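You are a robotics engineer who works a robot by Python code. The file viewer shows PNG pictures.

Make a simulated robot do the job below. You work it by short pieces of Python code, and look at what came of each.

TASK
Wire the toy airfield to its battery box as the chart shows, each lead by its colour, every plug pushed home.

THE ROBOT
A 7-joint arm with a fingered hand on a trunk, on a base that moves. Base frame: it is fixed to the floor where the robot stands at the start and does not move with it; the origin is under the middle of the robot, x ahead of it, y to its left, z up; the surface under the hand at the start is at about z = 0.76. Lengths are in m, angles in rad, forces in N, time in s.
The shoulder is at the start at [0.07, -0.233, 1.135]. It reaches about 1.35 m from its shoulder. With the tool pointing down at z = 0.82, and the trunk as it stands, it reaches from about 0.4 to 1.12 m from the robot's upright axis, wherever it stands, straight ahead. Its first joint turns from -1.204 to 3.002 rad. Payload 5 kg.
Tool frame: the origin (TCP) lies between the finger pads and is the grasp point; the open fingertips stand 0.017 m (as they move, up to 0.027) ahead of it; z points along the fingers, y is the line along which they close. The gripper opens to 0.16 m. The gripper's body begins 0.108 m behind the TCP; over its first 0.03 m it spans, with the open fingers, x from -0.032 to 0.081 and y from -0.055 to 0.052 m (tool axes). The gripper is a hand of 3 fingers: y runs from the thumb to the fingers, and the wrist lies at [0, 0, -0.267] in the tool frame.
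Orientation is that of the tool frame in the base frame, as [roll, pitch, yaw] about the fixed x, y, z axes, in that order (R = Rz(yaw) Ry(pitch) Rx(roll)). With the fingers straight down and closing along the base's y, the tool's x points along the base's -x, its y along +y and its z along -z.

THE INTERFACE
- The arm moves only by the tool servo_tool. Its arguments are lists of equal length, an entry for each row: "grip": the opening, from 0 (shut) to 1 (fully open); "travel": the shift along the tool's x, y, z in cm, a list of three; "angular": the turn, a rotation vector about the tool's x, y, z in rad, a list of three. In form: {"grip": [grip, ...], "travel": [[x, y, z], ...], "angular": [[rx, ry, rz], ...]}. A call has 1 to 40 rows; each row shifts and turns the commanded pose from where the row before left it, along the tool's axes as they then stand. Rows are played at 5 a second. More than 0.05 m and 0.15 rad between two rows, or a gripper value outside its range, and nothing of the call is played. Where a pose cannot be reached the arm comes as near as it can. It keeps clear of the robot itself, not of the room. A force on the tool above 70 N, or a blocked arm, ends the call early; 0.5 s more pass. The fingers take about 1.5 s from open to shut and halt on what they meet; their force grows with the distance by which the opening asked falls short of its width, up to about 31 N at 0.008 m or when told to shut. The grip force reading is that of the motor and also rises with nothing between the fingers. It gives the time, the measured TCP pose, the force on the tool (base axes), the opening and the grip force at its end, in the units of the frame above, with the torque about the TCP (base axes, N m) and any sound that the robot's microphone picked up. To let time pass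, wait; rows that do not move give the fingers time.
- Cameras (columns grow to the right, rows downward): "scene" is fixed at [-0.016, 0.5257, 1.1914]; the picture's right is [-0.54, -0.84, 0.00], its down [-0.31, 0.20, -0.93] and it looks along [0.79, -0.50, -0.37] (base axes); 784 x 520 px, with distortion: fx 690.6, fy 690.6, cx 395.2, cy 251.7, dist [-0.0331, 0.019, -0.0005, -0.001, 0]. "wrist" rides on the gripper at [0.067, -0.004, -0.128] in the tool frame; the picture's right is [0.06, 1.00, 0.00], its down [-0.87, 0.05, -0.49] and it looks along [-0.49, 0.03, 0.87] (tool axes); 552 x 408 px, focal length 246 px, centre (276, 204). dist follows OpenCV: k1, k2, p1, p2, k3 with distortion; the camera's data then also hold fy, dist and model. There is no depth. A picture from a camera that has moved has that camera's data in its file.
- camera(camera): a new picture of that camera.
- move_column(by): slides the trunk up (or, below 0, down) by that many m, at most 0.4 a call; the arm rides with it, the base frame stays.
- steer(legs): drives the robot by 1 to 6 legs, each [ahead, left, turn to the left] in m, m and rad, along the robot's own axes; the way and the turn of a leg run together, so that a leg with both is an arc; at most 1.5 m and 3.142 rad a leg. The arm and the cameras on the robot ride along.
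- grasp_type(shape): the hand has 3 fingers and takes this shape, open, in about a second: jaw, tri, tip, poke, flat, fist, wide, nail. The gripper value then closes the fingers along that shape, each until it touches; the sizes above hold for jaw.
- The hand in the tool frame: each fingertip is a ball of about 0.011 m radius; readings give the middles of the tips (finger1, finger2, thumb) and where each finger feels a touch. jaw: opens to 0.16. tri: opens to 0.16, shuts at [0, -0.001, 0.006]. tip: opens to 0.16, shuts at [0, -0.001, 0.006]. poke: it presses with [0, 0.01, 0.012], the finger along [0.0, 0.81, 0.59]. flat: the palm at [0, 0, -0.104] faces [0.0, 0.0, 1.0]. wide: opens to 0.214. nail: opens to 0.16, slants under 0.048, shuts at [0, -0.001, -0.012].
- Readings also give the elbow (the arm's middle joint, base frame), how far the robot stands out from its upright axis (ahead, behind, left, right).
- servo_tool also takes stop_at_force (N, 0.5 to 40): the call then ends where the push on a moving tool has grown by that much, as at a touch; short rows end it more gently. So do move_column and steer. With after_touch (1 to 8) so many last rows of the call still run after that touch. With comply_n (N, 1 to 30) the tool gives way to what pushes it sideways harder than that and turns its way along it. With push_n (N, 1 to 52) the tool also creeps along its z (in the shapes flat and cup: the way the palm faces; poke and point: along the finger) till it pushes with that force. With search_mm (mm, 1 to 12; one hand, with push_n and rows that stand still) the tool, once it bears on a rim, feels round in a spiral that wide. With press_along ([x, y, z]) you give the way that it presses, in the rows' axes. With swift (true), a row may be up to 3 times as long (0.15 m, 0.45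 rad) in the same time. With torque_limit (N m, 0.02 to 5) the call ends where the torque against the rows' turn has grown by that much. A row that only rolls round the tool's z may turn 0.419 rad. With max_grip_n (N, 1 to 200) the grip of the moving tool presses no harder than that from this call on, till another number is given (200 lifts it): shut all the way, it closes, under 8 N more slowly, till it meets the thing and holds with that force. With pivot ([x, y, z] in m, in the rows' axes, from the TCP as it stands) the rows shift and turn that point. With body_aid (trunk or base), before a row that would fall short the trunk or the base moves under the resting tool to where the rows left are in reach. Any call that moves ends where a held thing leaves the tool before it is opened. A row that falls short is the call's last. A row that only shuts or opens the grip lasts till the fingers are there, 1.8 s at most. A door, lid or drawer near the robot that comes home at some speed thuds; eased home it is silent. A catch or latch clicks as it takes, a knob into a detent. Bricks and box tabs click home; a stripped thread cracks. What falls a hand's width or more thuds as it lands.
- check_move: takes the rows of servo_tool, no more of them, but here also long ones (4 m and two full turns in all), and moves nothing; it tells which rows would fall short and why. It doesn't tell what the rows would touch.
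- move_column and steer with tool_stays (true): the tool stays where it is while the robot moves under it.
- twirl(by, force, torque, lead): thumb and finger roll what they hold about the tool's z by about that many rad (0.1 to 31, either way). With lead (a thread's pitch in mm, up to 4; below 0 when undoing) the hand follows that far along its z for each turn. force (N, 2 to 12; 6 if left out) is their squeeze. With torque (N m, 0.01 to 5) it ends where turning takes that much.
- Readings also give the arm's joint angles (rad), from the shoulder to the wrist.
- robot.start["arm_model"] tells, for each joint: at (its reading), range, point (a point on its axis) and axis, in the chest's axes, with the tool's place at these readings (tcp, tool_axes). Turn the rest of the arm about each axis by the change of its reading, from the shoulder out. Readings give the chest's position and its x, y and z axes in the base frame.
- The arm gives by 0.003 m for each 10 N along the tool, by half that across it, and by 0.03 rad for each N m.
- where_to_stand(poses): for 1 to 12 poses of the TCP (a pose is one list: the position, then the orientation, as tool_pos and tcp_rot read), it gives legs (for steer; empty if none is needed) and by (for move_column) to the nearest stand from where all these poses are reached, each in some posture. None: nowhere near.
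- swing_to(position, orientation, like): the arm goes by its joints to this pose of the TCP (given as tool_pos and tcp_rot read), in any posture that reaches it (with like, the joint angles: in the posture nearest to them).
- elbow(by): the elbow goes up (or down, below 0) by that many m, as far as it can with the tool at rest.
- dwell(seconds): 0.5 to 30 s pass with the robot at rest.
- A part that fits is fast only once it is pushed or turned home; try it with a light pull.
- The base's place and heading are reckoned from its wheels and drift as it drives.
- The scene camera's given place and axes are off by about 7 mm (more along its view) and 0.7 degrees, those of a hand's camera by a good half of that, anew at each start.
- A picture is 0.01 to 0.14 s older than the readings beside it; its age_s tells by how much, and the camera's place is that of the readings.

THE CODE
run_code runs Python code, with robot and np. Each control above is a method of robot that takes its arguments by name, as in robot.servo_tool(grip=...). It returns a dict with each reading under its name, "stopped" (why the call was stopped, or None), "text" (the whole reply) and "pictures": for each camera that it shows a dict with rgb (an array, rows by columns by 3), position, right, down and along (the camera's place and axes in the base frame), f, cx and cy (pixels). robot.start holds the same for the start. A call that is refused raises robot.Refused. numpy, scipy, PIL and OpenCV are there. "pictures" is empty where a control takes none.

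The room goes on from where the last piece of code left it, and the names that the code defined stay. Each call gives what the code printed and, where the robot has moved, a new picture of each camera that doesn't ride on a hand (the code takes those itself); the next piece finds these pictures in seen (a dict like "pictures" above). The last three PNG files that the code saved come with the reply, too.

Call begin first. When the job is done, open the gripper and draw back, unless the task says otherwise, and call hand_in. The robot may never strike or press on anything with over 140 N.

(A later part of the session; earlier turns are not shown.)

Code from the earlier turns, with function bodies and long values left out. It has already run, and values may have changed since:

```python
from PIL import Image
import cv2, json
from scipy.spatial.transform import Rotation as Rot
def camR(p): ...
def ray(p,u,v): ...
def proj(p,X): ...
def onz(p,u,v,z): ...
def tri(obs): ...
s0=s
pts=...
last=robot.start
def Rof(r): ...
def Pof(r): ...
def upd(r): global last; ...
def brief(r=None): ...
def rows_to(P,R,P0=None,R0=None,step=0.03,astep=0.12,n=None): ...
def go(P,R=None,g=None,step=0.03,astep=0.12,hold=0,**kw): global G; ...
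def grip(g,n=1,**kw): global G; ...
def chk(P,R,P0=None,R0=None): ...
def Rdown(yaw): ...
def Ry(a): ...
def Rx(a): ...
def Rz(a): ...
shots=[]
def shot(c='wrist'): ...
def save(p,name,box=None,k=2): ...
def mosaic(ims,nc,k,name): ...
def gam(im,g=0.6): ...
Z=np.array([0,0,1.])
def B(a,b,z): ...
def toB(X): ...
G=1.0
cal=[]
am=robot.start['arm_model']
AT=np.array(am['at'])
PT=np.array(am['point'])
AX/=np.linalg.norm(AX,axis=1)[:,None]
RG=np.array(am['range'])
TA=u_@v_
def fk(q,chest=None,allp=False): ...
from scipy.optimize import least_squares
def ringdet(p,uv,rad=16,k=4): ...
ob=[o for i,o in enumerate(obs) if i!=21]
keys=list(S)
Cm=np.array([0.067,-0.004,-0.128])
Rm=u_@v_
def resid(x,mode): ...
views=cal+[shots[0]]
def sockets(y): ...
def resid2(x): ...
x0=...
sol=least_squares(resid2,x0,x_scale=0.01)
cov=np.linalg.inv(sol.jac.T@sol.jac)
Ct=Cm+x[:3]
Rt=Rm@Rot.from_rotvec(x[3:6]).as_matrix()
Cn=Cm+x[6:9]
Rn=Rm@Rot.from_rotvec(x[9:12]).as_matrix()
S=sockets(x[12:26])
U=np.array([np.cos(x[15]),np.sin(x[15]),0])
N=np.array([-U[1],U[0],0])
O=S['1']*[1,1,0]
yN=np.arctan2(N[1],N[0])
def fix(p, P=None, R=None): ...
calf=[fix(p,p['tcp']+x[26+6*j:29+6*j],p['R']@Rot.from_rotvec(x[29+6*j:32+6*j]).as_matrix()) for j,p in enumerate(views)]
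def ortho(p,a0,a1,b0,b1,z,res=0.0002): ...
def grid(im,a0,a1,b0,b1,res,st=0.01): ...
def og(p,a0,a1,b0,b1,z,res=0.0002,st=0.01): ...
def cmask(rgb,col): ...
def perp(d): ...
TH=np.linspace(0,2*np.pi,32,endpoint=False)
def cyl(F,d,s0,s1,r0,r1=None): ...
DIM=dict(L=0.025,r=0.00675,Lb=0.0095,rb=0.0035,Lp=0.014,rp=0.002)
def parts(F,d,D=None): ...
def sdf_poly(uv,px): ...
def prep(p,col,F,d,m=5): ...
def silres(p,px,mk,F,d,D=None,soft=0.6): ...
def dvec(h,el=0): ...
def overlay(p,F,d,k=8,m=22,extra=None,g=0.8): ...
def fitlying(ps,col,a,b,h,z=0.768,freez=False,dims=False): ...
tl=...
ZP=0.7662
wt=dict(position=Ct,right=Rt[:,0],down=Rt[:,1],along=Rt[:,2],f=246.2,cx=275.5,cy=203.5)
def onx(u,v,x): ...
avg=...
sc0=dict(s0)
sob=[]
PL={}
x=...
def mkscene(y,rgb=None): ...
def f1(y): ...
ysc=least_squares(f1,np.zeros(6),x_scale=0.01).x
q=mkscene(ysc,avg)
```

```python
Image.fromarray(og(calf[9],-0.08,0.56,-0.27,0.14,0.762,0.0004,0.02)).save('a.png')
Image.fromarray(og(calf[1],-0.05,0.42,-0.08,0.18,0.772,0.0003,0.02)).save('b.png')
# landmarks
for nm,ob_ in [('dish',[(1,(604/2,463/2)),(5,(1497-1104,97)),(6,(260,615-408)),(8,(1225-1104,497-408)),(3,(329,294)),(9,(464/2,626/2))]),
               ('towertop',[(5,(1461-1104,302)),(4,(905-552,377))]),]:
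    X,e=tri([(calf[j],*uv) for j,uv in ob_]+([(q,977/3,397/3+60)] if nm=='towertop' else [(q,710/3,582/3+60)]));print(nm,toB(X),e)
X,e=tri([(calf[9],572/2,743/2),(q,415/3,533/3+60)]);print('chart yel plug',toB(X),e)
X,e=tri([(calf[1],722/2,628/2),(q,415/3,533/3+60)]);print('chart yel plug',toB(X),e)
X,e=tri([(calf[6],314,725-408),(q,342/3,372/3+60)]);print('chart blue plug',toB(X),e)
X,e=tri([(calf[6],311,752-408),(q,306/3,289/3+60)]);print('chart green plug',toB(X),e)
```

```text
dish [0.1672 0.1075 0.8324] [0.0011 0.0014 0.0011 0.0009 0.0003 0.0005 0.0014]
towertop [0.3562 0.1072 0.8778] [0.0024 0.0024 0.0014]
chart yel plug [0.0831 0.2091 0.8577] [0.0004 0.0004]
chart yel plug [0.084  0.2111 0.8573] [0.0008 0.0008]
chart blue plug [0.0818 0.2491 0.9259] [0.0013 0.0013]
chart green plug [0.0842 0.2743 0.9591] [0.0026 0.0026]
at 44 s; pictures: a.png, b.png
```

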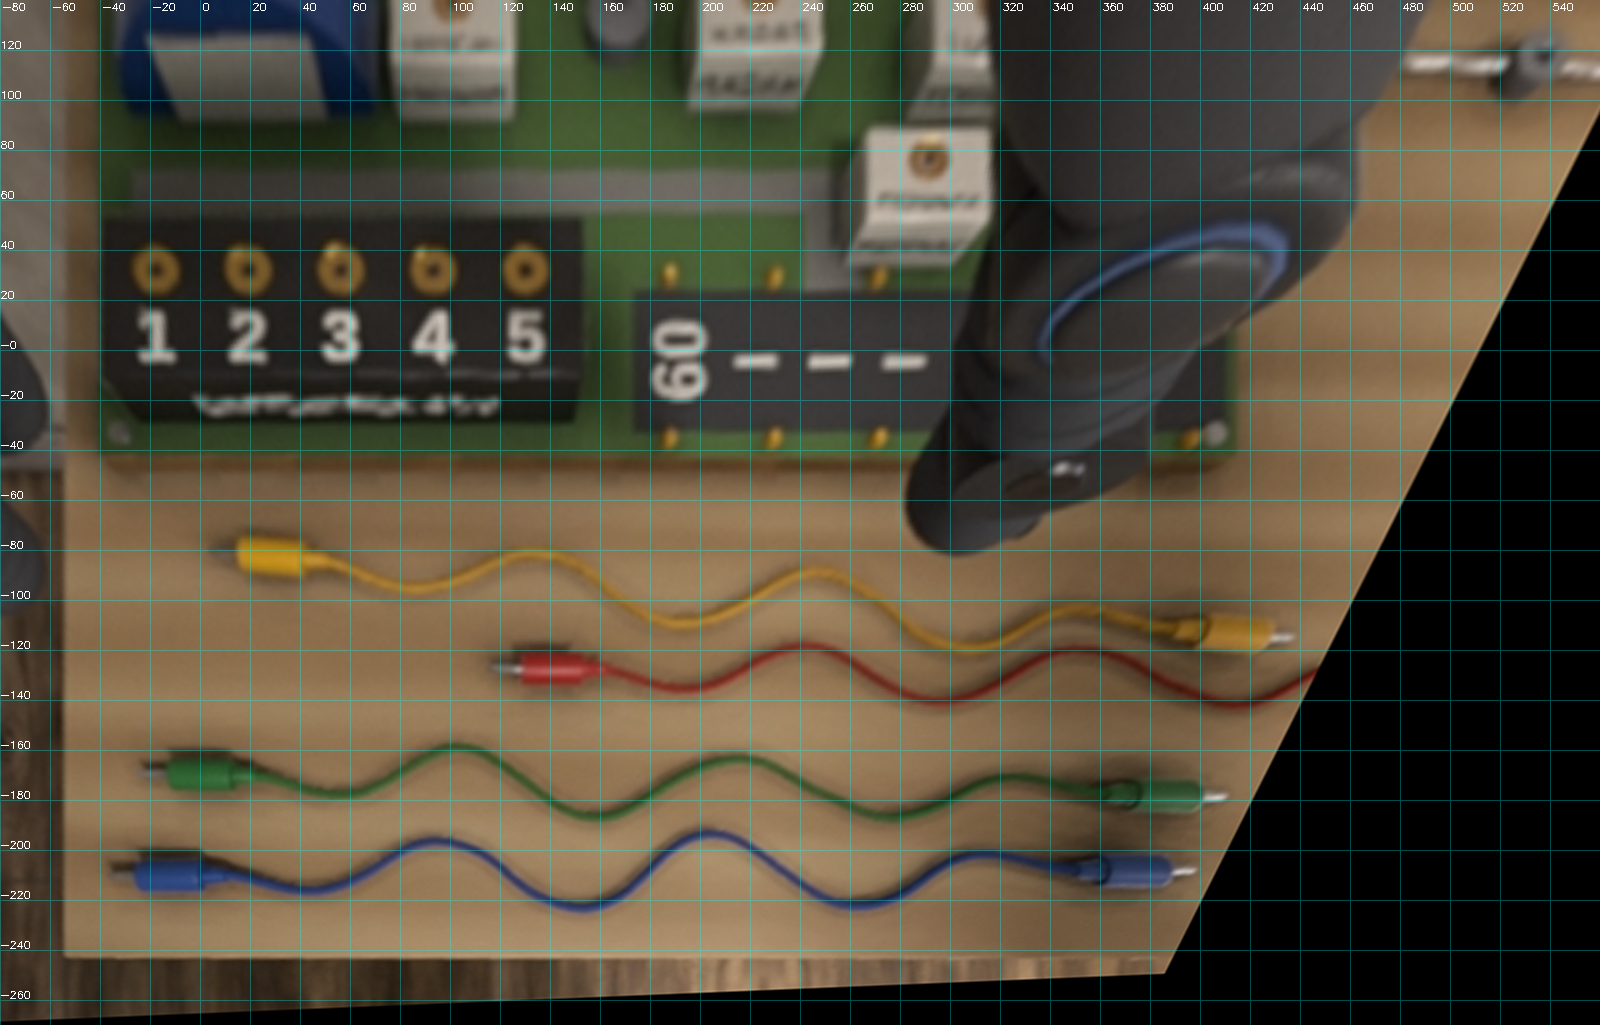

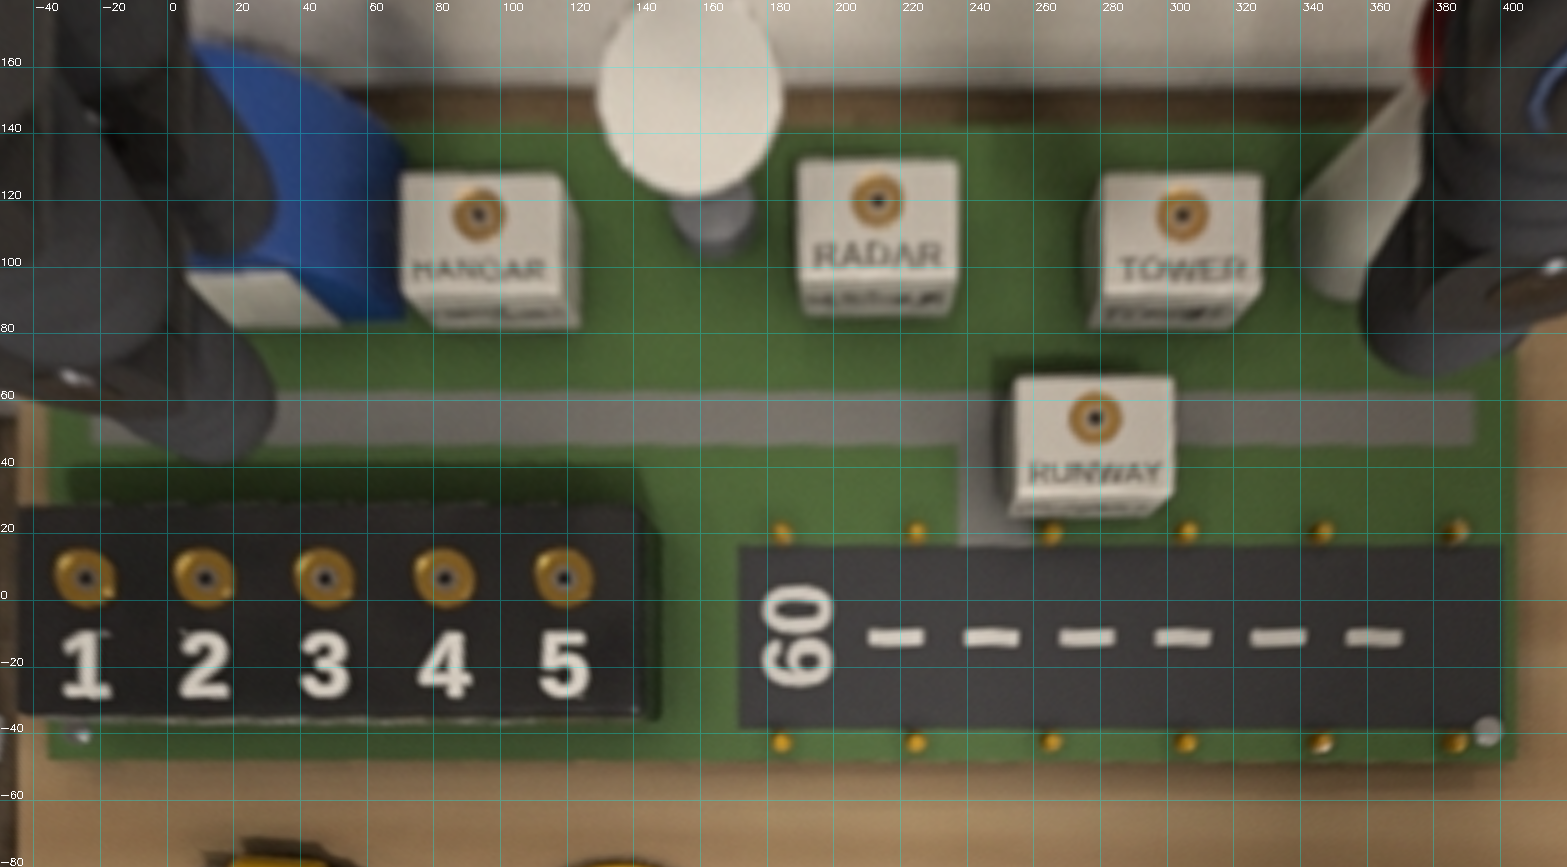

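```python
PHI=np.radians(24.6)
GC=np.array([-0.0077,0,0.0055])
def Rgrasp(d,up,a,phi=None):
    # d: pin direction, up: side of plug on which the hand leans, a: tilt from 'up' toward the cord
    phi=PHI if phi is None else phi
    z=d*np.sin(a)-up*np.cos(a);xp=d*np.cos(a)+up*np.sin(a);e=np.cross(z,xp)
    return np.array([np.cos(phi)*xp-np.sin(phi)*e,np.sin(phi)*xp+np.cos(phi)*e,z]).T
def handcaps(w):
    h=w/2;C=[]
    for x,sg,r in [(0.015,1,0.011),(-0.015,1,0.011),(0,-1,0.012)]:
        t=np.array([x,sg*(h+r),0.0055]);dp=np.array([x,sg*(h+0.0235),-0.021]);pp=np.array([x,sg*(0.7*h+0.043),-0.057]);mc=np.array([x,sg*0.033,-0.108])
        C+=[(t,dp,r),(dp,pp,r+0.002),(pp,mc,r+0.004)]
    for x in (-0.012,0.012):
        C+=[(np.array([x,-0.036,-0.125]),np.array([x,0.034,-0.125]),0.022)]
    C+=[(np.array([0,0,-0.15]),np.array([0,0,-0.27]),0.045),(np.array([0.068,-0.004,-0.13]),np.array([0.074,-0.004,-0.15]),0.018)]
    return C
def handpts(w):
    P=[];Rr=[];I=[]
    for j,(a,b,r) in enumerate(handcaps(w)):
        for t in np.linspace(0,1,9): P.append(a+(b-a)*t);Rr.append(r);I.append(j)
    return np.array(P),np.array(Rr),np.array(I)
def sdbox(X,lo,hi):
    c=(np.array(lo)+hi)/2;h=(np.array(hi)-lo)/2;q=np.abs(X-c)-h
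    return np.linalg.norm(np.maximum(q,0),axis=1)+np.minimum(q.max(1),0)
def sdcyl(X,a,b,r,z0,z1):
    q=np.stack([np.hypot(X[:,0]-a,X[:,1]-b)-r,np.abs(X[:,2]-(z0+z1)/2)-(z1-z0)/2],1)
    return np.linalg.norm(np.maximum(q,0),axis=1)+np.minimum(q.max(1),0)
plugged=[]
def clear(P,R,w,skip=(),full=False):
    hp,hr,hi=handpts(w);X=P+hp@R.T-O;X=np.stack([X@U,X@N,X[:,2]],1)
    D={'table':sdbox(X,[-0.055,-0.245,0.7],[1.5,0.3,0.7597]),'board':sdbox(X,[-0.036,-0.048,0.7],[0.405,0.143,0.772]),'bat':sdbox(X,[-0.02,-0.037,0.7],[0.148,0.019,0.802]),
       'chart':(0.153+(X[:,2]-0.76)*0.59-X[:,1])*0.861,'dish':np.linalg.norm(X-[0.167,0.1075,0.8324],axis=1)-0.0215,'mast':sdcyl(X,0.167,0.11,0.005,0.77,0.83),
       'tower':np.minimum(sdcyl(X,0.356,0.107,0.018,0.77,0.85),sdcyl(X,0.356,0.107,0.026,0.843,0.878)),
       'hangar':np.maximum(np.hypot(X[:,0]-0.033,X[:,2]-0.772)-0.042,np.abs(X[:,1]-0.108)-0.026)}
    for k in keys[5:]:
        s_=toB(S[k]);D['box'+k]=sdbox(X,[s_[0]-0.022,s_[1]-0.023,0.7],[s_[0]+0.022,s_[1]+0.011,0.794])
    for k in plugged:
        s_=toB(S[k]);D['plug'+k]=np.minimum(sdcyl(X,s_[0],s_[1],0.0065,0.7,s_[2]+0.024),sdcyl(X,s_[0],s_[1],0.003,0.7,s_[2]+0.04))
    out={k:(round(float((v-hr).min())*1000,1),int(hi[(v-hr).argmin()])) for k,v in D.items() if k not in skip}
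    return dict(sorted(out.items(),key=lambda kv:kv[1][0])[:(99 if full else 4)])
def pickpose(x,a,s=0.017,dz=0.005):
    d=dvec(x[2]);R=Rgrasp(d,Z,a);C=B(x[0],x[1],x[3])-d*s+Z*dz
    return C-R@GC,R
def inspose(k,lean,a,s=0.017,h=0):
    R=Rgrasp(-Z,dvec(lean),a);C=S[k]+Z*(s+h);return C-R@GC,R
A_=np.radians(58)
for nm in PL:
    P,R=pickpose(PL[nm][1],A_);print(nm,clear(P,R,0.017),chk(P+Z*0.05,R)[:260].split('\n')[0])
plugged=['RUNWAY','5','4','2','1','TOWER','HANGAR','RADAR'];allp=list(plugged)
for k in allp:
    plugged=[j for j in allp if j!=k];print(k)
    for ln in range(-180,180,30):
        P,R=inspose(k,np.radians(ln),A_,h=0.008);print('   ',ln,list(clear(P,R,0.016,skip=('bat' if len(k)==1 else 'box'+k,)).items())[:2])
plugged=[]
```

```text
yL {'bat': (-3.5, 4), 'table': (-1.8, 6), 'board': (3.0, 3), 'boxHANGAR': (106.4, 5)} every row is in reach
rL {'table': (-1.8, 6), 'board': (38.1, 4), 'bat': (47.2, 4), 'boxRUNWAY': (105.6, 5)} every row is in reach
gL {'table': (-1.8, 6), 'board': (72.5, 5), 'bat': (72.8, 5), 'boxRUNWAY': (185.9, 11)} every row is in reach
bL {'table': (-1.8, 6), 'board': (107.4, 5), 'bat': (111.0, 5), 'boxRUNWAY': (219.8, 11)} every row is in reach
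yR {'table': (-1.8, 6), 'board': (8.6, 8), 'boxRUNWAY': (77.4, 10), 'bat': (83.0, 11)} every row is in reach
gR {'table': (-1.8, 6), 'board': (66.4, 8), 'bat': (119.6, 11), 'boxRUNWAY': (136.1, 8)} every row is in reach
bR {'table': (-1.8, 6), 'board': (97.0, 8), 'bat': (144.9, 11), 'boxRUNWAY': (166.2, 8)} would fall short: row 8 (row 8: the arm would meet the robot's body; short by 0.009 m and 0.035 rad; the last pose is in reach with the trunk moved by 0.05 m; with body_aid the robot looks for a place from which the rows are in reach)
rR {'table': (-1.8, 6), 'board': (44.1, 8), 'boxRUNWAY': (129.8, 11), 'tower': (149.1, 10)} every row is in reach
RUNWAY
    -180 [('dish', (13.2, 2)), ('plugRADAR', (13.6, 2))]
    -150 [('board', (21.1, 0)), ('boxTOWER', (21.2, 3))]
    -120 [('board', (21.1, 0)), ('boxTOWER', (28.8, 3))]
    -90 [('board', (21.1, 0)), ('boxTOWER', (29.3, 6))]
    -60 [('board', (21.1, 0)), ('boxTOWER', (21.7, 6))]
    -30 [('tower', (9.2, 8)), ('boxTOWER', (17.5, 6))]
    0 [('plugTOWER', (13.6, 7)), ('tower', (15.3, 12))]
    30 [('tower', (0.9, 2)), ('boxTOWER', (18.7, 0))]
    60 [('tower', (-19.1, 2)), ('boxTOWER', (8.1, 0))]
    90 [('plugTOWER', (-11.7, 1)), ('tower', (-1.3, 5))]
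    120 [('boxTOWER', (4.0, 0)), ('plugTOWER', (4.7, 4))]
    150 [('plugRADAR', (8.0, 2)), ('boxTOWER', (14.9, 0))]
5
    -180 [('plug4', (-6.7, 0)), ('board', (29.3, 0))]
    -150 [('plug4', (-12.3, 0)), ('plug2', (8.9, 2))]
    -120 [('plug4', (-11.9, 3)), ('board', (29.3, 0))]
    -90 [('plug4', (-5.8, 3)), ('board', (29.3, 0))]
    -60 [('plug4', (1.1, 3)), ('board', (29.3, 0))]
    -30 [('plug4', (11.6, 3)), ('board', (29.3, 0))]
    0 [('plug4', (19.1, 6)), ('board', (29.3, 0))]
    30 [('plug4', (8.7, 6)), ('board', (29.3, 0))]
    60 [('plug4', (-2.2, 6)), ('board', (29.3, 0))]
    90 [('plug4', (-8.3, 6)), ('dish', (11.4, 2))]
    120 [('plug4', (-4.0, 6)), ('dish', (22.7, 2))]
    150 [('plug4', (6.6, 0)), ('board', (29.3, 0))]
4
    -180 [('plug2', (9.9, 1)), ('plug5', (19.1, 6))]
    -150 [('plug2', (-9.4, 1)), ('plug5', (8.7, 6))]
    -120 [('plug5', (-2.2, 6)), ('plug2', (7.7, 4))]
    -90 [('plug5', (-8.3, 6)), ('plug2', (22.0, 4))]
    -60 [('plug5', (-4.0, 6)), ('board', (29.3, 0))]
    -30 [('plug5', (6.6, 0)), ('board', (29.3, 0))]
    0 [('plug5', (-6.7, 0)), ('board', (29.3, 0))]
    30 [('plug5', (-12.3, 0)), ('board', (29.3, 0))]
    60 [('plug5', (-11.9, 3)), ('plug2', (27.5, 6))]
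    90 [('plug5', (-5.8, 3)), ('plug2', (18.2, 7))]
    120 [('plug5', (1.1, 3)), ('plug2', (17.4, 7))]
    150 [('plug5', (11.6, 3)), ('hangar', (21.4, 1))]
2
    -180 [('plug1', (-6.7, 0)), ('board', (29.3, 0))]
    -150 [('plug1', (-12.3, 0)), ('board', (29.3, 0))]
    -120 [('plug1', (-11.9, 3)), ('plug4', (27.5, 6))]
    -90 [('plug1', (-5.8, 3)), ('plug4', (18.2, 7))]
    -60 [('plug1', (1.1, 3)), ('plug4', (17.4, 7))]
    -30 [('plug1', (11.6, 3)), ('board', (29.3, 0))]
    0 [('plug4', (9.9, 1)), ('plug1', (19.1, 6))]
    30 [('plug4', (-9.4, 1)), ('plug1', (8.7, 6))]
    60 [('plug1', (-2.2, 6)), ('plug4', (7.7, 4))]
    90 [('plug1', (-8.3, 6)), ('hangar', (19.1, 1))]
    120 [('plug1', (-4.0, 6)), ('hangar', (15.1, 1))]
    150 [('plug1', (6.6, 0)), ('hangar', (22.7, 1))]
1
    -180 [('plug2', (19.1, 6)), ('board', (29.3, 0))]
    -150 [('plug2', (8.7, 6)), ('board', (29.3, 0))]
    -120 [('plug2', (-2.2, 6)), ('board', (29.3, 0))]
    -90 [('plug2', (-8.3, 6)), ('board', (29.3, 0))]
    -60 [('plug2', (-4.0, 6)), ('board', (29.3, 0))]
    -30 [('plug2', (6.6, 0)), ('board', (29.3, 0))]
    0 [('plug2', (-6.7, 0)), ('board', (29.3, 0))]
    30 [('plug2', (-12.3, 0)), ('plug4', (8.9, 2))]
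    60 [('plug2', (-11.9, 3)), ('board', (29.3, 0))]
    90 [('plug2', (-5.8, 3)), ('hangar', (16.9, 1))]
    120 [('plug2', (1.1, 3)), ('hangar', (18.8, 1))]
    150 [('plug2', (11.6, 3)), ('board', (29.3, 0))]
TOWER
    -180 [('plugRUNWAY', (13.6, 7)), ('plugRADAR', (20.6, 1))]
    -150 [('plugRADAR', (3.3, 2)), ('boxRADAR', (20.7, 1))]
    -120 [('tower', (6.0, 7)), ('plugRUNWAY', (13.1, 1))]
    -90 [('tower', (-12.5, 8)), ('plugRUNWAY', (-11.7, 1))]
    -60 [('tower', (-25.1, 7)), ('plugRUNWAY', (4.7, 4))]
    -30 [('tower', (-11.5, 8)), ('plugRUNWAY', (15.8, 4))]
    0 [('tower', (-4.9, 1)), ('board', (21.1, 0))]
    30 [('tower', (-29.2, 1)), ('chart', (13.2, 12))]
    60 [('tower', (-29.3, 4)), ('chart', (-20.3, 12))]
    90 [('chart', (-20.7, 12)), ('tower', (-7.5, 4))]
    120 [('chart', (9.2, 2)), ('tower', (11.7, 4))]
    150 [('plugRUNWAY', (17.9, 7)), ('chart', (19.7, 2))]
HANGAR
    -180 [('hangar', (1.8, 0)), ('board', (21.1, 0))]
    -150 [('hangar', (0.6, 0)), ('board', (21.1, 0))]
    -120 [('hangar', (5.5, 1)), ('dish', (15.2, 6))]
    -90 [('dish', (2.5, 7)), ('hangar', (14.5, 3))]
    -60 [('dish', (-0.8, 7)), ('plug4', (11.2, 2))]
    -30 [('dish', (10.7, 7)), ('board', (21.1, 0))]
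    0 [('dish', (-1.9, 1)), ('mast', (16.7, 1))]
    30 [('dish', (-28.5, 1)), ('mast', (-8.1, 1))]
    60 [('chart', (-20.2, 12)), ('dish', (-10.6, 4))]
    90 [('chart', (-20.6, 12)), ('dish', (2.0, 4))]
    120 [('chart', (9.3, 2)), ('hangar', (16.2, 6))]
    150 [('hangar', (8.2, 0)), ('chart', (19.7, 2))]
RADAR
    -180 [('dish', (-14.5, 1)), ('mast', (-2.4, 1))]
    -150 [('dish', (-25.2, 1)), ('mast', (-9.3, 1))]
    -120 [('dish', (-24.1, 4)), ('mast', (-3.5, 4))]
    -90 [('dish', (-9.6, 3)), ('mast', (8.0, 3))]
    -60 [('dish', (1.5, 3)), ('mast', (16.1, 3))]
    -30 [('tower', (5.6, 12)), ('plugRUNWAY', (8.0, 2))]
    0 [('tower', (5.4, 12)), ('plugRUNWAY', (13.6, 2))]
    30 [('plugTOWER', (3.3, 2)), ('dish', (6.1, 6))]
    60 [('chart', (-23.7, 12)), ('dish', (-5.1, 6))]
    90 [('chart', (-24.1, 12)), ('dish', (-15.6, 7))]
    120 [('dish', (-14.8, 7)), ('chart', (5.9, 2))]
    150 [('dish', (-0.4, 7)), ('mast', (16.1, 0))]
at 44 s; pictures: scene
```

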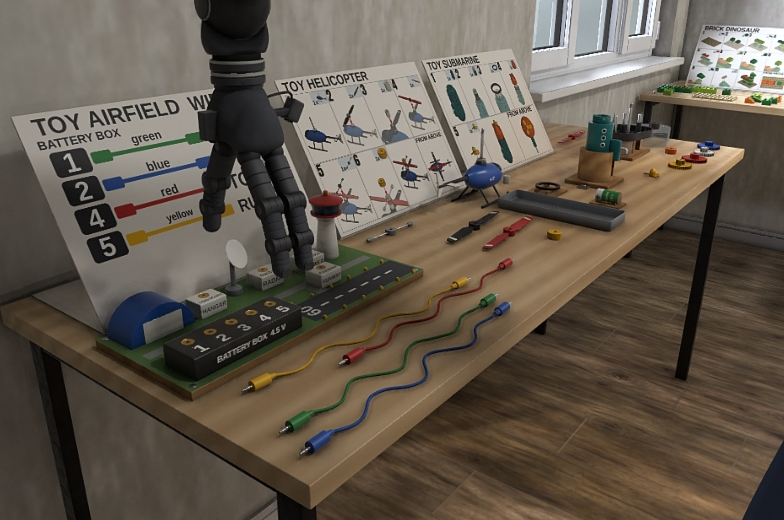

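```python
CMD=None
def sync():
    global CMD
    CMD=(Pof(last),Rof(last))
def mv(P,R=None,g=None,step=0.03,astep=0.12,hold=1,n=None,**kw):
    # move from the tracked commanded pose
    global G,CMD
    if g is not None: G=g
    R=CMD[1] if R is None else R
    T,A=rows_to(P,R,CMD[0],CMD[1],step=step,astep=astep,n=n)
    T+= [[0,0,0]]*hold; A+=[[0,0,0]]*hold
    for i in range(0,len(T),40):
        r=upd(robot.servo_tool(grip=[G]*len(T[i:i+40]),travel=T[i:i+40],angular=A[i:i+40],**kw))
        if r['stopped']: print('STOPPED',r['stopped']);sync();return r
    CMD=(np.array(P,float),R)
    return r
def err():
    e=Pof(last)-CMD[0];print('   meas-cmd mm (a,b,z)',np.round(np.array([e@U,e@N,e[2]])*1000,1),'rot',Rot.from_matrix(CMD[1].T@Rof(last)).as_rotvec())
def scn(): return mkscene(ysc,shot('scene')['rgb'])
def wr(): return fix(shot())
sync()
r=upd(robot.grasp_type(shape='tip'));G=1
x=PL['yR'][1]
mv(B(0.38,-0.11,0.86),Rdown(yN-np.pi/2));err();w1=wr()
P,R=pickpose(x,A_)
mv(P+Z*0.04,R,g=0.125,hold=3);brief();err();w2=wr()
x=fitlying([w1,w2],'yellow',*x[:3],z=ZP);print(x[:4],PL['yR'][1])
mosaic([overlay(p,B(x[0],x[1],x[3]),dvec(x[2]),k=6,m=40) for p in (w1,w2)],2,1,'a.png');save(w2,'w.png')
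```

```text
meas-cmd mm (a,b,z) [ 0.3  1.1 -3. ] rot [0.0106 0.001  0.0007]
t 50.2 pos [0.7447, -0.0581, 0.8184] rot [2.558, -0.887, -0.581] F [0.0, 0.0, 0.0] T [-0.01, 0.01, -0.01] open 0.0192 gf 0.0 stop None
   tips [[0.0145, 0.0196, 0.007], [-0.0139, 0.0207, 0.0061], [0.0005, -0.022, 0.005]] q [2.08, -0.401, -2.548, 1.653, -1.464, 0.363, -0.663] {'mean force': [-0.04, -0.45, -0.1], "joints allow a turn about the tool's z of": [3.665, -2.269]}
   meas-cmd mm (a,b,z) [ 0.3  1.4 -1.7] rot [0.0022 0.0046 0.0048]
[ 0.4157 -0.1142 -0.1149  0.7662] [ 0.4159 -0.1147 -0.0818  0.7662]
at 50 s; pictures: scene, a.png, w.png
```

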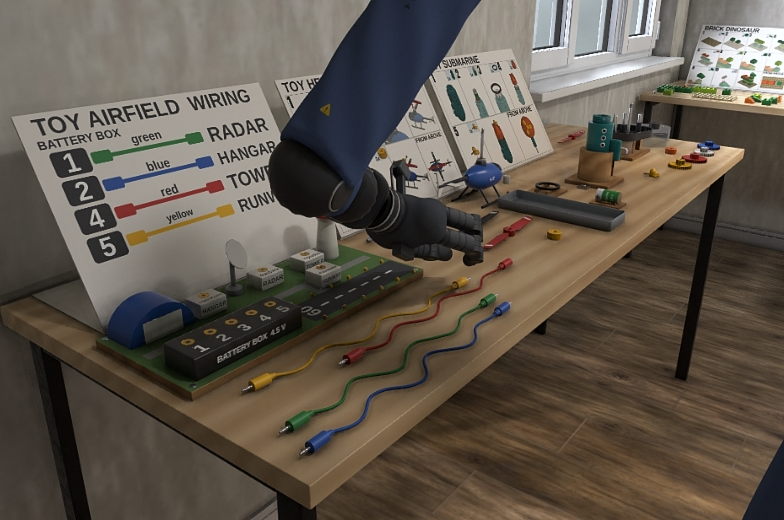

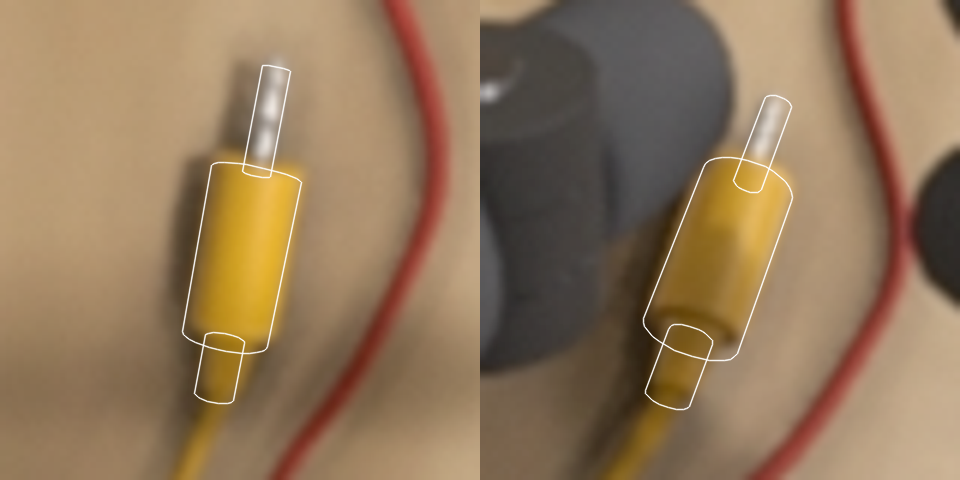

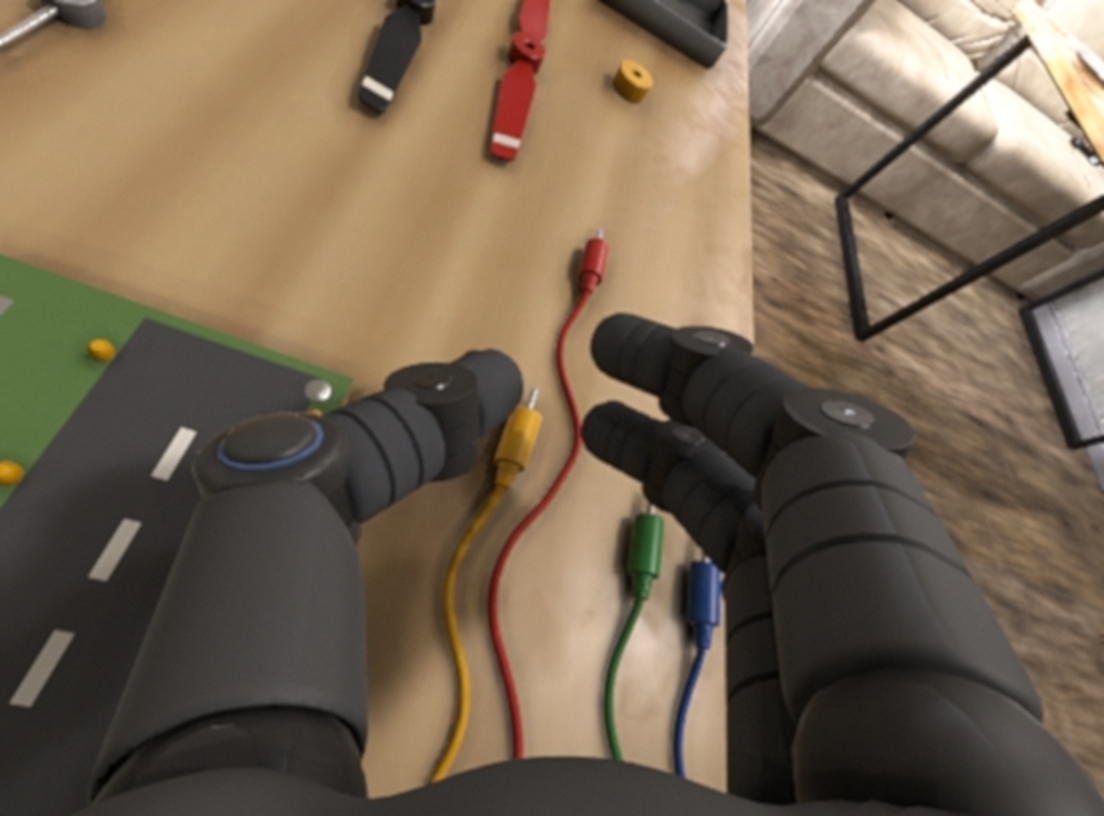

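```python
def fkc(q):
    R=np.eye(3);t=np.zeros(3);ps=[];axs=[]
    for i in range(7):
        ps.append(R@PT[i]+t);axs.append(R@AX[i])
        k=AX[i];a=q[i]-AT[i];K=np.array([[0,-k[2],k[1]],[k[2],0,-k[0]],[-k[1],k[0],0]]);Ri=np.eye(3)+np.sin(a)*K+(1-np.cos(a))*K@K
        t=R@(PT[i]-Ri@PT[i])+t;R=R@Ri
    return R@np.array(am['tcp'])+t,R@TA,np.array(ps),np.array(axs)
def ikm(P,R,chest,q0,yaw=0,it=60):
    P=Rz(-yaw)@(P-chest);R=Rz(-yaw)@R;q=np.array(q0,float)
    for _ in range(it):
        p,r,ps,ax=fkc(q);e=np.r_[P-p,cv2.Rodrigues(R@r.T)[0].ravel()*0.3]
        J=np.vstack([np.cross(ax,p-ps).T,ax.T*0.3]);Ji=J.T@np.linalg.inv(J@J.T+1e-4*np.eye(6))
        gr=np.exp(-(q-RG[:,0])/0.15)-np.exp(-(RG[:,1]-q)/0.15);gr/=np.abs(gr).max()+0.05
        dq=Ji@e+(np.eye(7)-Ji@J)@gr*0.12*(_<it-8);q=q+dq/max(1,np.abs(dq).max()/0.3)
    return q,np.minimum(q-RG[:,0],RG[:,1]-q).min(),np.linalg.norm(e)
poses={nm:pickpose(PL[nm][1],A_) for nm in PL}
for k,ln in [('RUNWAY',-90),('5',-90),('4',-30),('4',180),('TOWER',-130),('2',-30),('1',-30),('1',180),('HANGAR',-30),('HANGAR',-110),('RADAR',-35)]:
    poses[k+'_'+str(ln)]=inspose(k,np.radians(ln),A_)
print(list(poses))
q0=[2.0,0.0,-1.9,1.6,-0.8,0.4,0]
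for dy,dx in [(0,0),(0.2,0),(0.2,-0.15),(0,-0.15)]:
  for dz in (-0.15,0,0.2,0.35):
    out=[]
    for nm,(P,R) in poses.items():
        best=-9
        for q7 in (-1.5,1.5):
            q,m,e=ikm(P,R,np.array([0.005+dx,dy,1.135+dz]),q0[:6]+[q7],it=40)
            if e<0.002: best=max(best,m)
        out.append(best)
    print(dx,dy,dz,np.round(out,2))
```

```text
['yL', 'rL', 'gL', 'bL', 'yR', 'gR', 'bR', 'rR', 'RUNWAY_-90', '5_-90', '4_-30', '4_180', 'TOWER_-130', '2_-30', '1_-30', '1_180', 'HANGAR_-30', 'HANGAR_-110', 'RADAR_-35']
0 0 -0.15 [ 0.58  0.59  0.5   0.42  0.01  0.01  0.01  0.01  0.51  0.45  0.66 -0.17  0.33  0.57  0.52 -0.36  0.56  0.22  0.66]
0 0 0 [ 0.74  0.66  0.57  0.5  -0.03 -0.01 -0.02 -0.02  0.52  0.43  0.66 -0.16  0.32  0.57  0.52 -0.33  0.56  0.22  0.67]
0 0 0.2 [ 0.74  0.83  0.78  0.72 -0.1  -0.08 -0.07 -0.06  0.59  0.46  0.65 -0.17  0.31  0.56  0.51 -0.37  0.53  0.25  0.67]
0 0 0.35 [ 0.65  0.8   0.71  0.73 -0.13 -0.13 -0.13 -0.08  0.72  0.55  0.62 -0.23  0.38  0.53  0.48 -0.81  0.47  0.32  0.61]
0 0.2 -0.15 [ 0.52  0.53  0.34  0.26 -0.02  0.01  0.03 -0.05  0.49  0.39  0.59  0.16  0.34  0.57  0.57  0.03  0.66  0.43  0.64]
0 0.2 0 [ 0.59  0.6   0.42  0.34 -0.04 -0.03 -0.03 -0.05  0.53  0.4   0.59  0.16  0.34  0.58  0.58  0.03  0.67  0.41  0.66]
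0 0.2 0.2 [ 0.81  0.79  0.65  0.58 -0.05 -0.07 -0.08 -0.05  0.68  0.55  0.73  0.14  0.38  0.71  0.71  0.01  0.73  0.42  0.73]
0 0.2 0.35 [ 0.8   0.77  0.8   0.79 -0.06 -0.08 -0.09 -0.02  0.84  0.73  0.79  0.11  0.49  0.79  0.79  0.01  0.79  0.55  0.79]
-0.15 0.2 -0.15 [ 0.78  0.75  0.69  0.6  -0.04 -0.02 -0.01 -0.03  0.52  0.51  0.63  0.09  0.34  0.65  0.66 -0.04  0.62  0.42  0.59]
-0.15 0.2 0 [ 0.83  0.77  0.76  0.67 -0.04 -0.03 -0.03 -0.02  0.59  0.54  0.66  0.11  0.38  0.67  0.67 -0.02  0.65  0.44  0.63]
-0.15 0.2 0.2 [ 0.81  0.74  0.81  0.81 -0.03 -0.04 -0.04  0.02  0.72  0.65  0.72  0.09  0.46  0.72  0.72 -0.02  0.65  0.51  0.7 ]
-0.15 0.2 0.35 [ 0.75  0.7   0.78  0.78  0.03 -0.02 -0.04  0.12  0.86  0.79  0.77  0.09  0.61  0.72  0.68 -0.1   0.54  0.55  0.59]
-0.15 0 -0.15 [ 0.71  0.78  0.67  0.65 -0.1  -0.02 -0.   -0.05  0.52  0.45  0.56 -0.47  0.28  0.48  0.44 -0.61  0.38  0.19  0.49]
-0.15 0 0 [ 0.69  0.82  0.75  0.78 -0.11 -0.05 -0.04 -0.06  0.55  0.46  0.57 -0.42  0.31  0.49  0.45 -0.7   0.39  0.21  0.51]
-0.15 0 0.2 [ 0.6   0.75  0.68  0.71 -0.15 -0.1  -0.09 -0.07  0.62  0.49  0.54 -0.78  0.33  0.46  0.42 -1.11  0.32  0.22  0.44]
-0.15 0 0.35 [ 0.46  0.61  0.57  0.61 -1.18 -0.13 -0.1   0.02  0.59  0.48  0.46 -9.    0.29  0.39  0.35 -9.    0.14  0.17  0.26]
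at 50 s; pictures: none, as the robot has not moved
```

```python
r=upd(robot.move_column(by=-0.1,tool_stays=True));brief();err()
x=np.array([0.4163,-0.1145,-0.095,ZP]);PL['yR']=('yellow',x)
P,R=pickpose(x,A_,s=0.017,dz=0.018)
sync();mv(P,R,g=0.1,hold=3);brief();err();w2=wr()
def tipsW(r=None):
    r=r or last;return Pof(r)+np.array(r['fingertips'])@Rof(r).T
print(np.array([toB(t) for t in tipsW()]))
Image.fromarray(overlay(w2,B(x[0],x[1],x[3]),dvec(x[2]),k=6,m=70)).save('a.png')
s_=scn();Image.fromarray(overlay(s_,B(x[0],x[1],x[3]),dvec(x[2]),k=7,m=60,extra=tipsW())).save('b.png')
```

```text
t 51.4 pos [0.7446, -0.0583, 0.818] rot [2.56, -0.884, -0.581] F [0.1, 0.3, 0.0] T [0.0, 0.0, 0.0] open 0.0195 gf 0.0 stop None
   tips [[0.0155, 0.0202, 0.0063], [-0.0139, 0.0207, 0.0061], [0.0005, -0.022, 0.005]] q [2.133, -0.396, -2.534, 1.672, -1.464, 0.387, -0.684] {'out of reach, approached as far as the arm can': 'row 1'}
   meas-cmd mm (a,b,z) [ 0.4  1.3 -2.1] rot [0.0042 0.0021 0.0032]
t 52.3 pos [0.7436, -0.0579, 0.7938] rot [2.557, -0.884, -0.596] F [-0.1, -0.2, 0.1] T [0.03, -0.02, -0.01] open 0.0163 gf 0.1 stop None
   tips [[0.0151, 0.0175, 0.0062], [-0.015, 0.0184, 0.006], [-0.0002, -0.0202, 0.0054]] q [2.086, -0.403, -2.552, 1.646, -1.464, 0.38, -0.667] {'mean force': [0.42, -0.37, -0.06], "joints allow a turn about the tool's z of": [3.665, -2.269]}
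   meas-cmd mm (a,b,z) [-0.8  0.   0.7] rot [-0.0002  0.0014  0.0042]
[[ 0.4133 -0.1208  0.8083]
 [ 0.3977 -0.1326  0.7855]
 [ 0.3998 -0.0914  0.7837]]
at 52 s; pictures: scene, a.png, b.png
```

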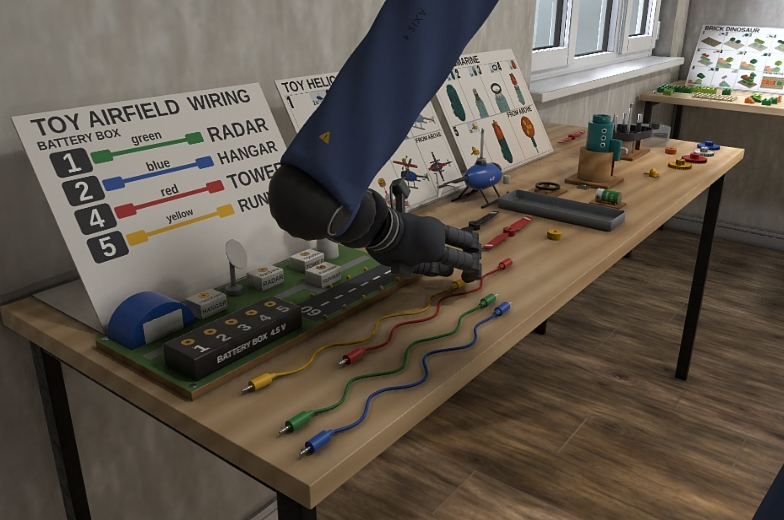

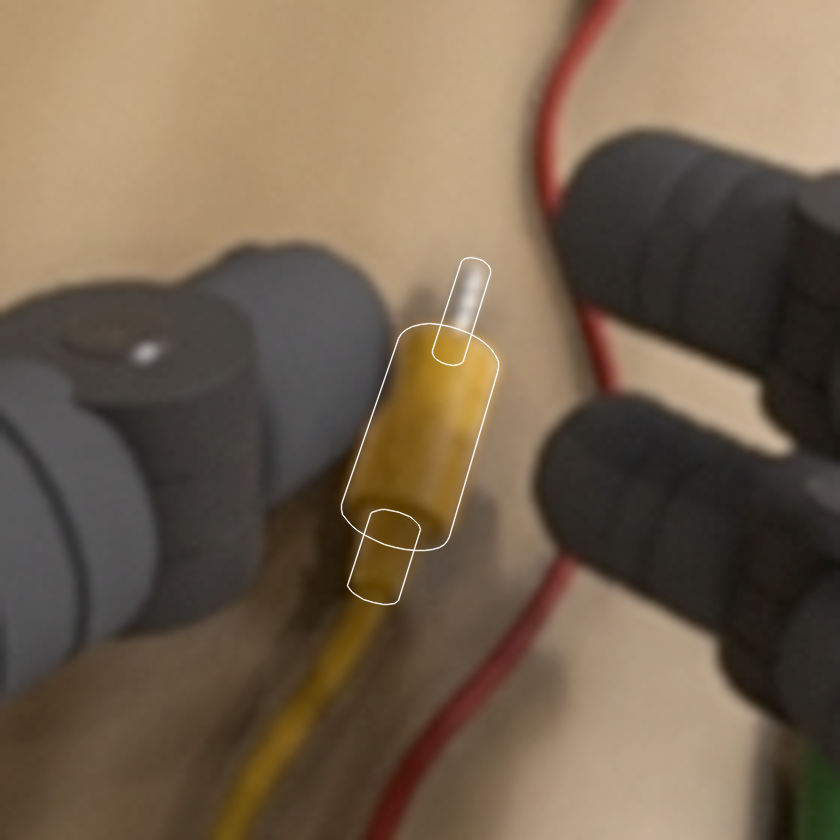

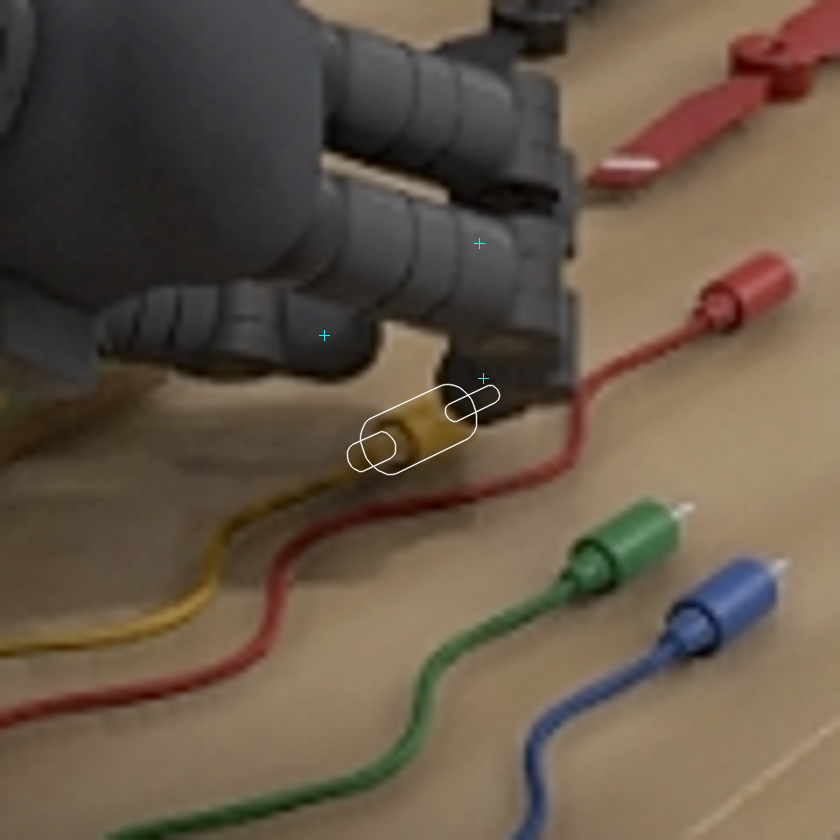

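```python
P,R=pickpose(x,A_,s=0.017,dz=0.002)
r=mv(P,R,step=0.0015,hold=0,stop_at_force=2.5);print(r['text'])
print(np.array([toB(t) for t in tipsW()]))
r=upd(robot.dwell(seconds=0.6));brief()
print(np.array([toB(t) for t in tipsW()]))
w2=wr()
Image.fromarray(overlay(w2,B(x[0],x[1],x[3]),dvec(x[2]),k=6,m=70)).save('a.png')
s_=scn();Image.fromarray(overlay(s_,B(x[0],x[1],x[3]),dvec(x[2]),k=7,m=60,extra=tipsW())).save('b.png')
```

```text
STOPPED stopped in row 10: the force on the tool changed by as much as was asked; the commanded pose now lies on the row's line, as far along as the tool got
time_s: 54.9
tool_pos: [0.7434, -0.0601, 0.7831]
tcp_rot: [2.56, -0.884, -0.596]
wrist_force: [0.0, 0.3, -0.1]
ft_torque: [0.01, 0.0, 0.04]
opening: 0.0163
gripper_force: 0.1
shape: tip
fingertips: [[0.0151, 0.0175, 0.0062], [-0.015, 0.0184, 0.006], [-0.0002, -0.0202, 0.0054]]
joint angles: [2.07, -0.403, -2.557, 1.644, -1.463, 0.372, -0.656]
elbow: [0.5307, 0.0029, 1.3208]
joints allow a turn about the tool's z of: [3.665, -2.269]
trunk travel left (down, up): [-0.495, 0.445]
robot x, y, heading: [0.0001, -0.0009, -0.002]
stands out: [0.803, 0.28, 0.304, 0.324]
chest position: [0.0055, -0.0003, 1.1038]
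chest axes: [[1.0, 0.0, -0.0045], [0.0, 1.0, 0.0003], [0.0045, -0.0003, 1.0]]
stopped in row 10: the force on the tool changed by as much as was asked; the commanded pose now lies on the row's line, as far along as the tool got
[[ 0.4154 -0.1218  0.7976]
 [ 0.3997 -0.1336  0.7747]
 [ 0.4017 -0.0923  0.773 ]]
t 55.5 pos [0.7434, -0.0599, 0.7829] rot [2.56, -0.885, -0.598] F [0.2, -0.3, -0.4] T [-0.02, -0.03, -0.01] open 0.0163 gf 0.1 stop None
   tips [[0.0151, 0.0175, 0.0062], [-0.015, 0.0184, 0.006], [-0.0002, -0.0202, 0.0054]] q [2.068, -0.405, -2.557, 1.642, -1.463, 0.372, -0.656] {'mean force': [-0.19, -0.09, 0.22], 'touch': [None, None, [-0.0073, -0.0218, 0.0191]]}
[[ 0.4151 -0.1217  0.7974]
 [ 0.3995 -0.1335  0.7745]
 [ 0.4016 -0.0922  0.7729]]
at 55 s; pictures: scene, a.png, b.png
```

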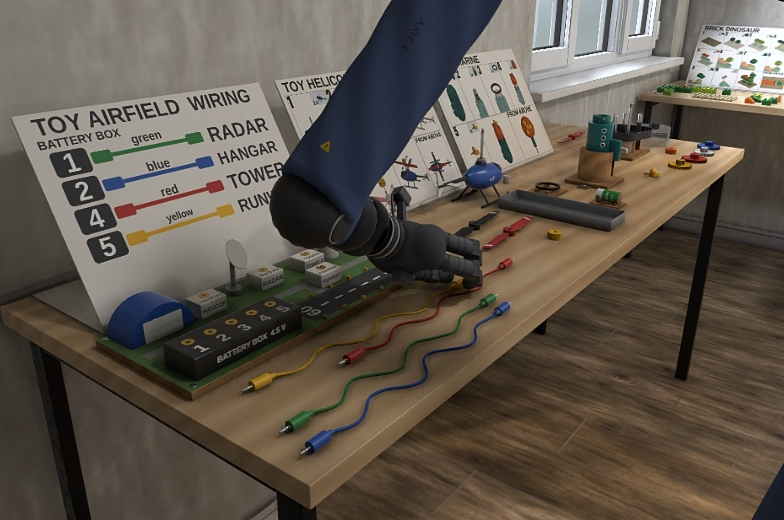

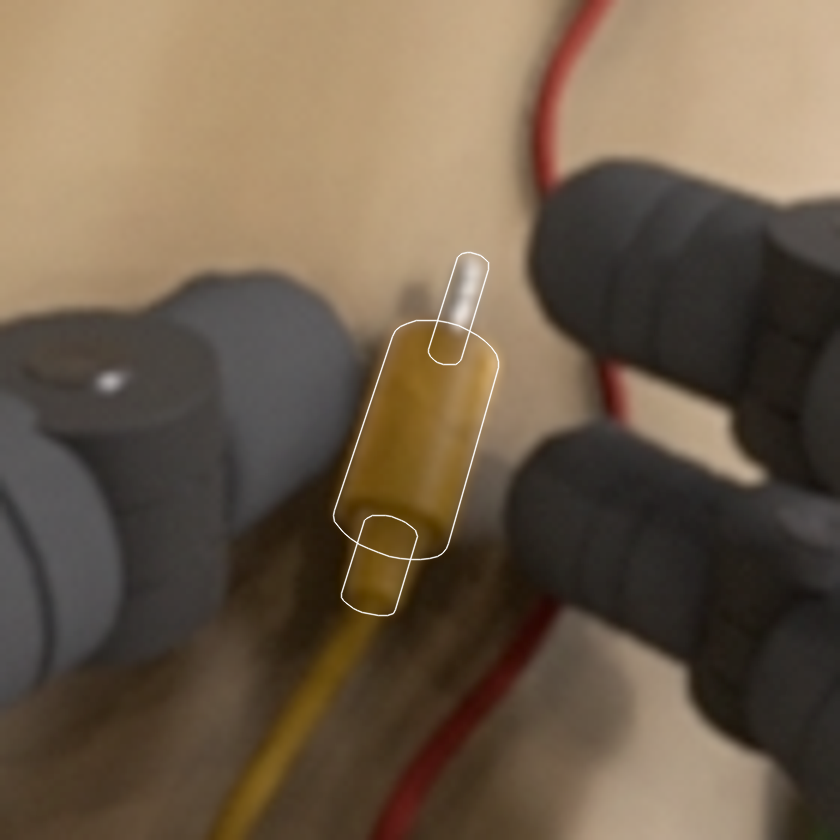

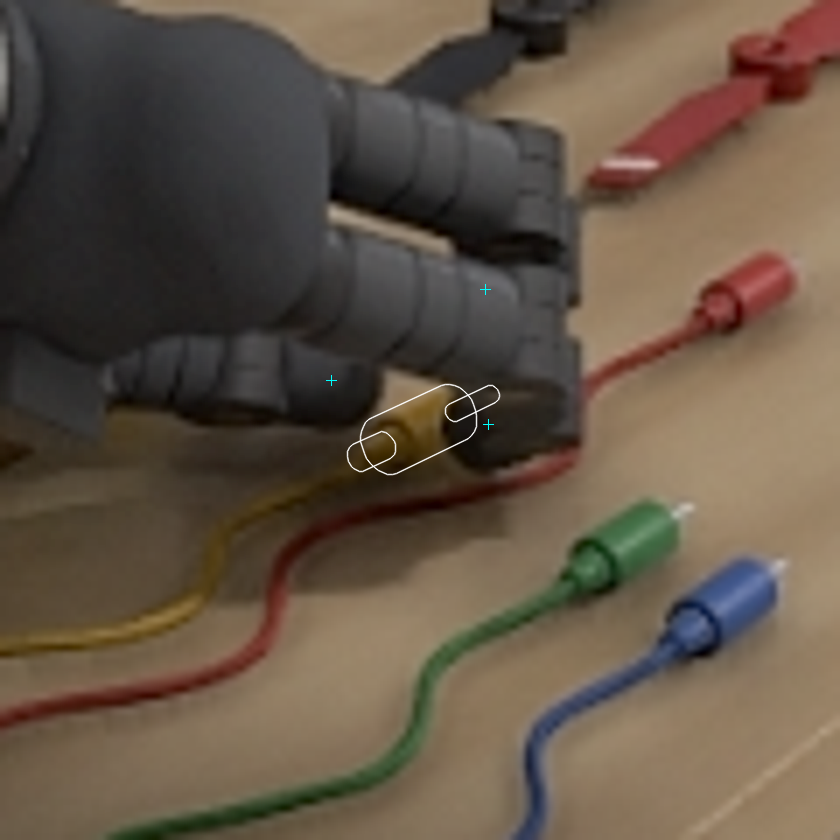

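```python
def st():
    brief();print('   tipsB',np.array([toB(t) for t in tipsW()]).round(4).tolist())
r=grip(0.078,2);st()
r=mv(CMD[0]-Z*0.003,step=0.0005,hold=0,stop_at_force=2.0);st()
r=grip(0.0,3,max_grip_n=8);st()
w2=wr()
Image.fromarray(overlay(w2,B(x[0],x[1],x[3]),dvec(x[2]),k=6,m=70)).save('a.png')
s_=scn();Image.fromarray(overlay(s_,B(x[0],x[1],x[3]),dvec(x[2]),k=7,m=60,extra=tipsW())).save('b.png')
```

```text
t 56.1 pos [0.7434, -0.0599, 0.7828] rot [2.558, -0.883, -0.596] F [-0.4, 0.4, 0.0] T [0.0, 0.05, -0.01] open 0.0121 gf 0.1 stop None
   tips [[0.0144, 0.0155, 0.0059], [-0.0146, 0.0153, 0.0065], [0.0003, -0.0184, 0.0051]] q [2.068, -0.405, -2.557, 1.642, -1.463, 0.372, -0.656] {'mean force': [-0.17, 0.16, -0.36], "joints allow a turn about the tool's z of": [3.665, -2.269]}
   tipsB [[0.4143, -0.1201, 0.7962], [0.3997, -0.1305, 0.7734], [0.4018, -0.0937, 0.7739]]
STOPPED stopped in row 5: the force on the tool changed by as much as was asked; the commanded pose now lies on the row's line, as far along as the tool got
t 57.6 pos [0.7436, -0.0588, 0.7818] rot [2.561, -0.885, -0.597] F [0.6, -0.6, 1.1] T [-0.01, -0.03, -0.02] open 0.012 gf 0.1 stop stopped in row 5: the force on the tool changed by as much as was asked; the commanded pose now lies on the row's line, as far along as the tool got
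   tips [[0.0144, 0.0155, 0.0059], [-0.0146, 0.0153, 0.0065], [0.0003, -0.0184, 0.0051]] q [2.066, -0.405, -2.559, 1.641, -1.463, 0.37, -0.654] {'touch': [None, None, [-0.007, -0.0197, 0.0191]], "joints allow a turn about the tool's z of": [3.665, -2.269], 'stopped in row 5': "the force on the tool changed by as much as was asked; the commanded pose now lies on the row's line, as far along as the tool got"}
   tipsB [[0.4133, -0.1195, 0.7952], [0.3988, -0.1299, 0.7724], [0.4008, -0.0931, 0.7729]]
t 59.1 pos [0.7434, -0.0593, 0.7834] rot [2.557, -0.876, -0.595] F [0.3, 0.0, 1.5] T [0.0, 0.01, -0.03] open 0.0019 gf 3.9 stop None
   tips [[0.0152, 0.0074, 0.005], [-0.0148, 0.0122, 0.0063], [-0.0005, -0.0122, 0.0038]] q [2.07, -0.401, -2.555, 1.641, -1.461, 0.375, -0.663] {'mean force': [0.03, -0.3, 0.91], 'touch': [None, [-0.014, 0.0025, 0.0081], [-0.0084, -0.0063, 0.0071]], "joints allow a turn about the tool's z of": [3.665, -2.269]}
   tipsB [[0.4124, -0.1119, 0.795], [0.3984, -0.1275, 0.773], [0.4005, -0.0995, 0.7767]]
at 59 s; pictures: scene, a.png, b.png
```

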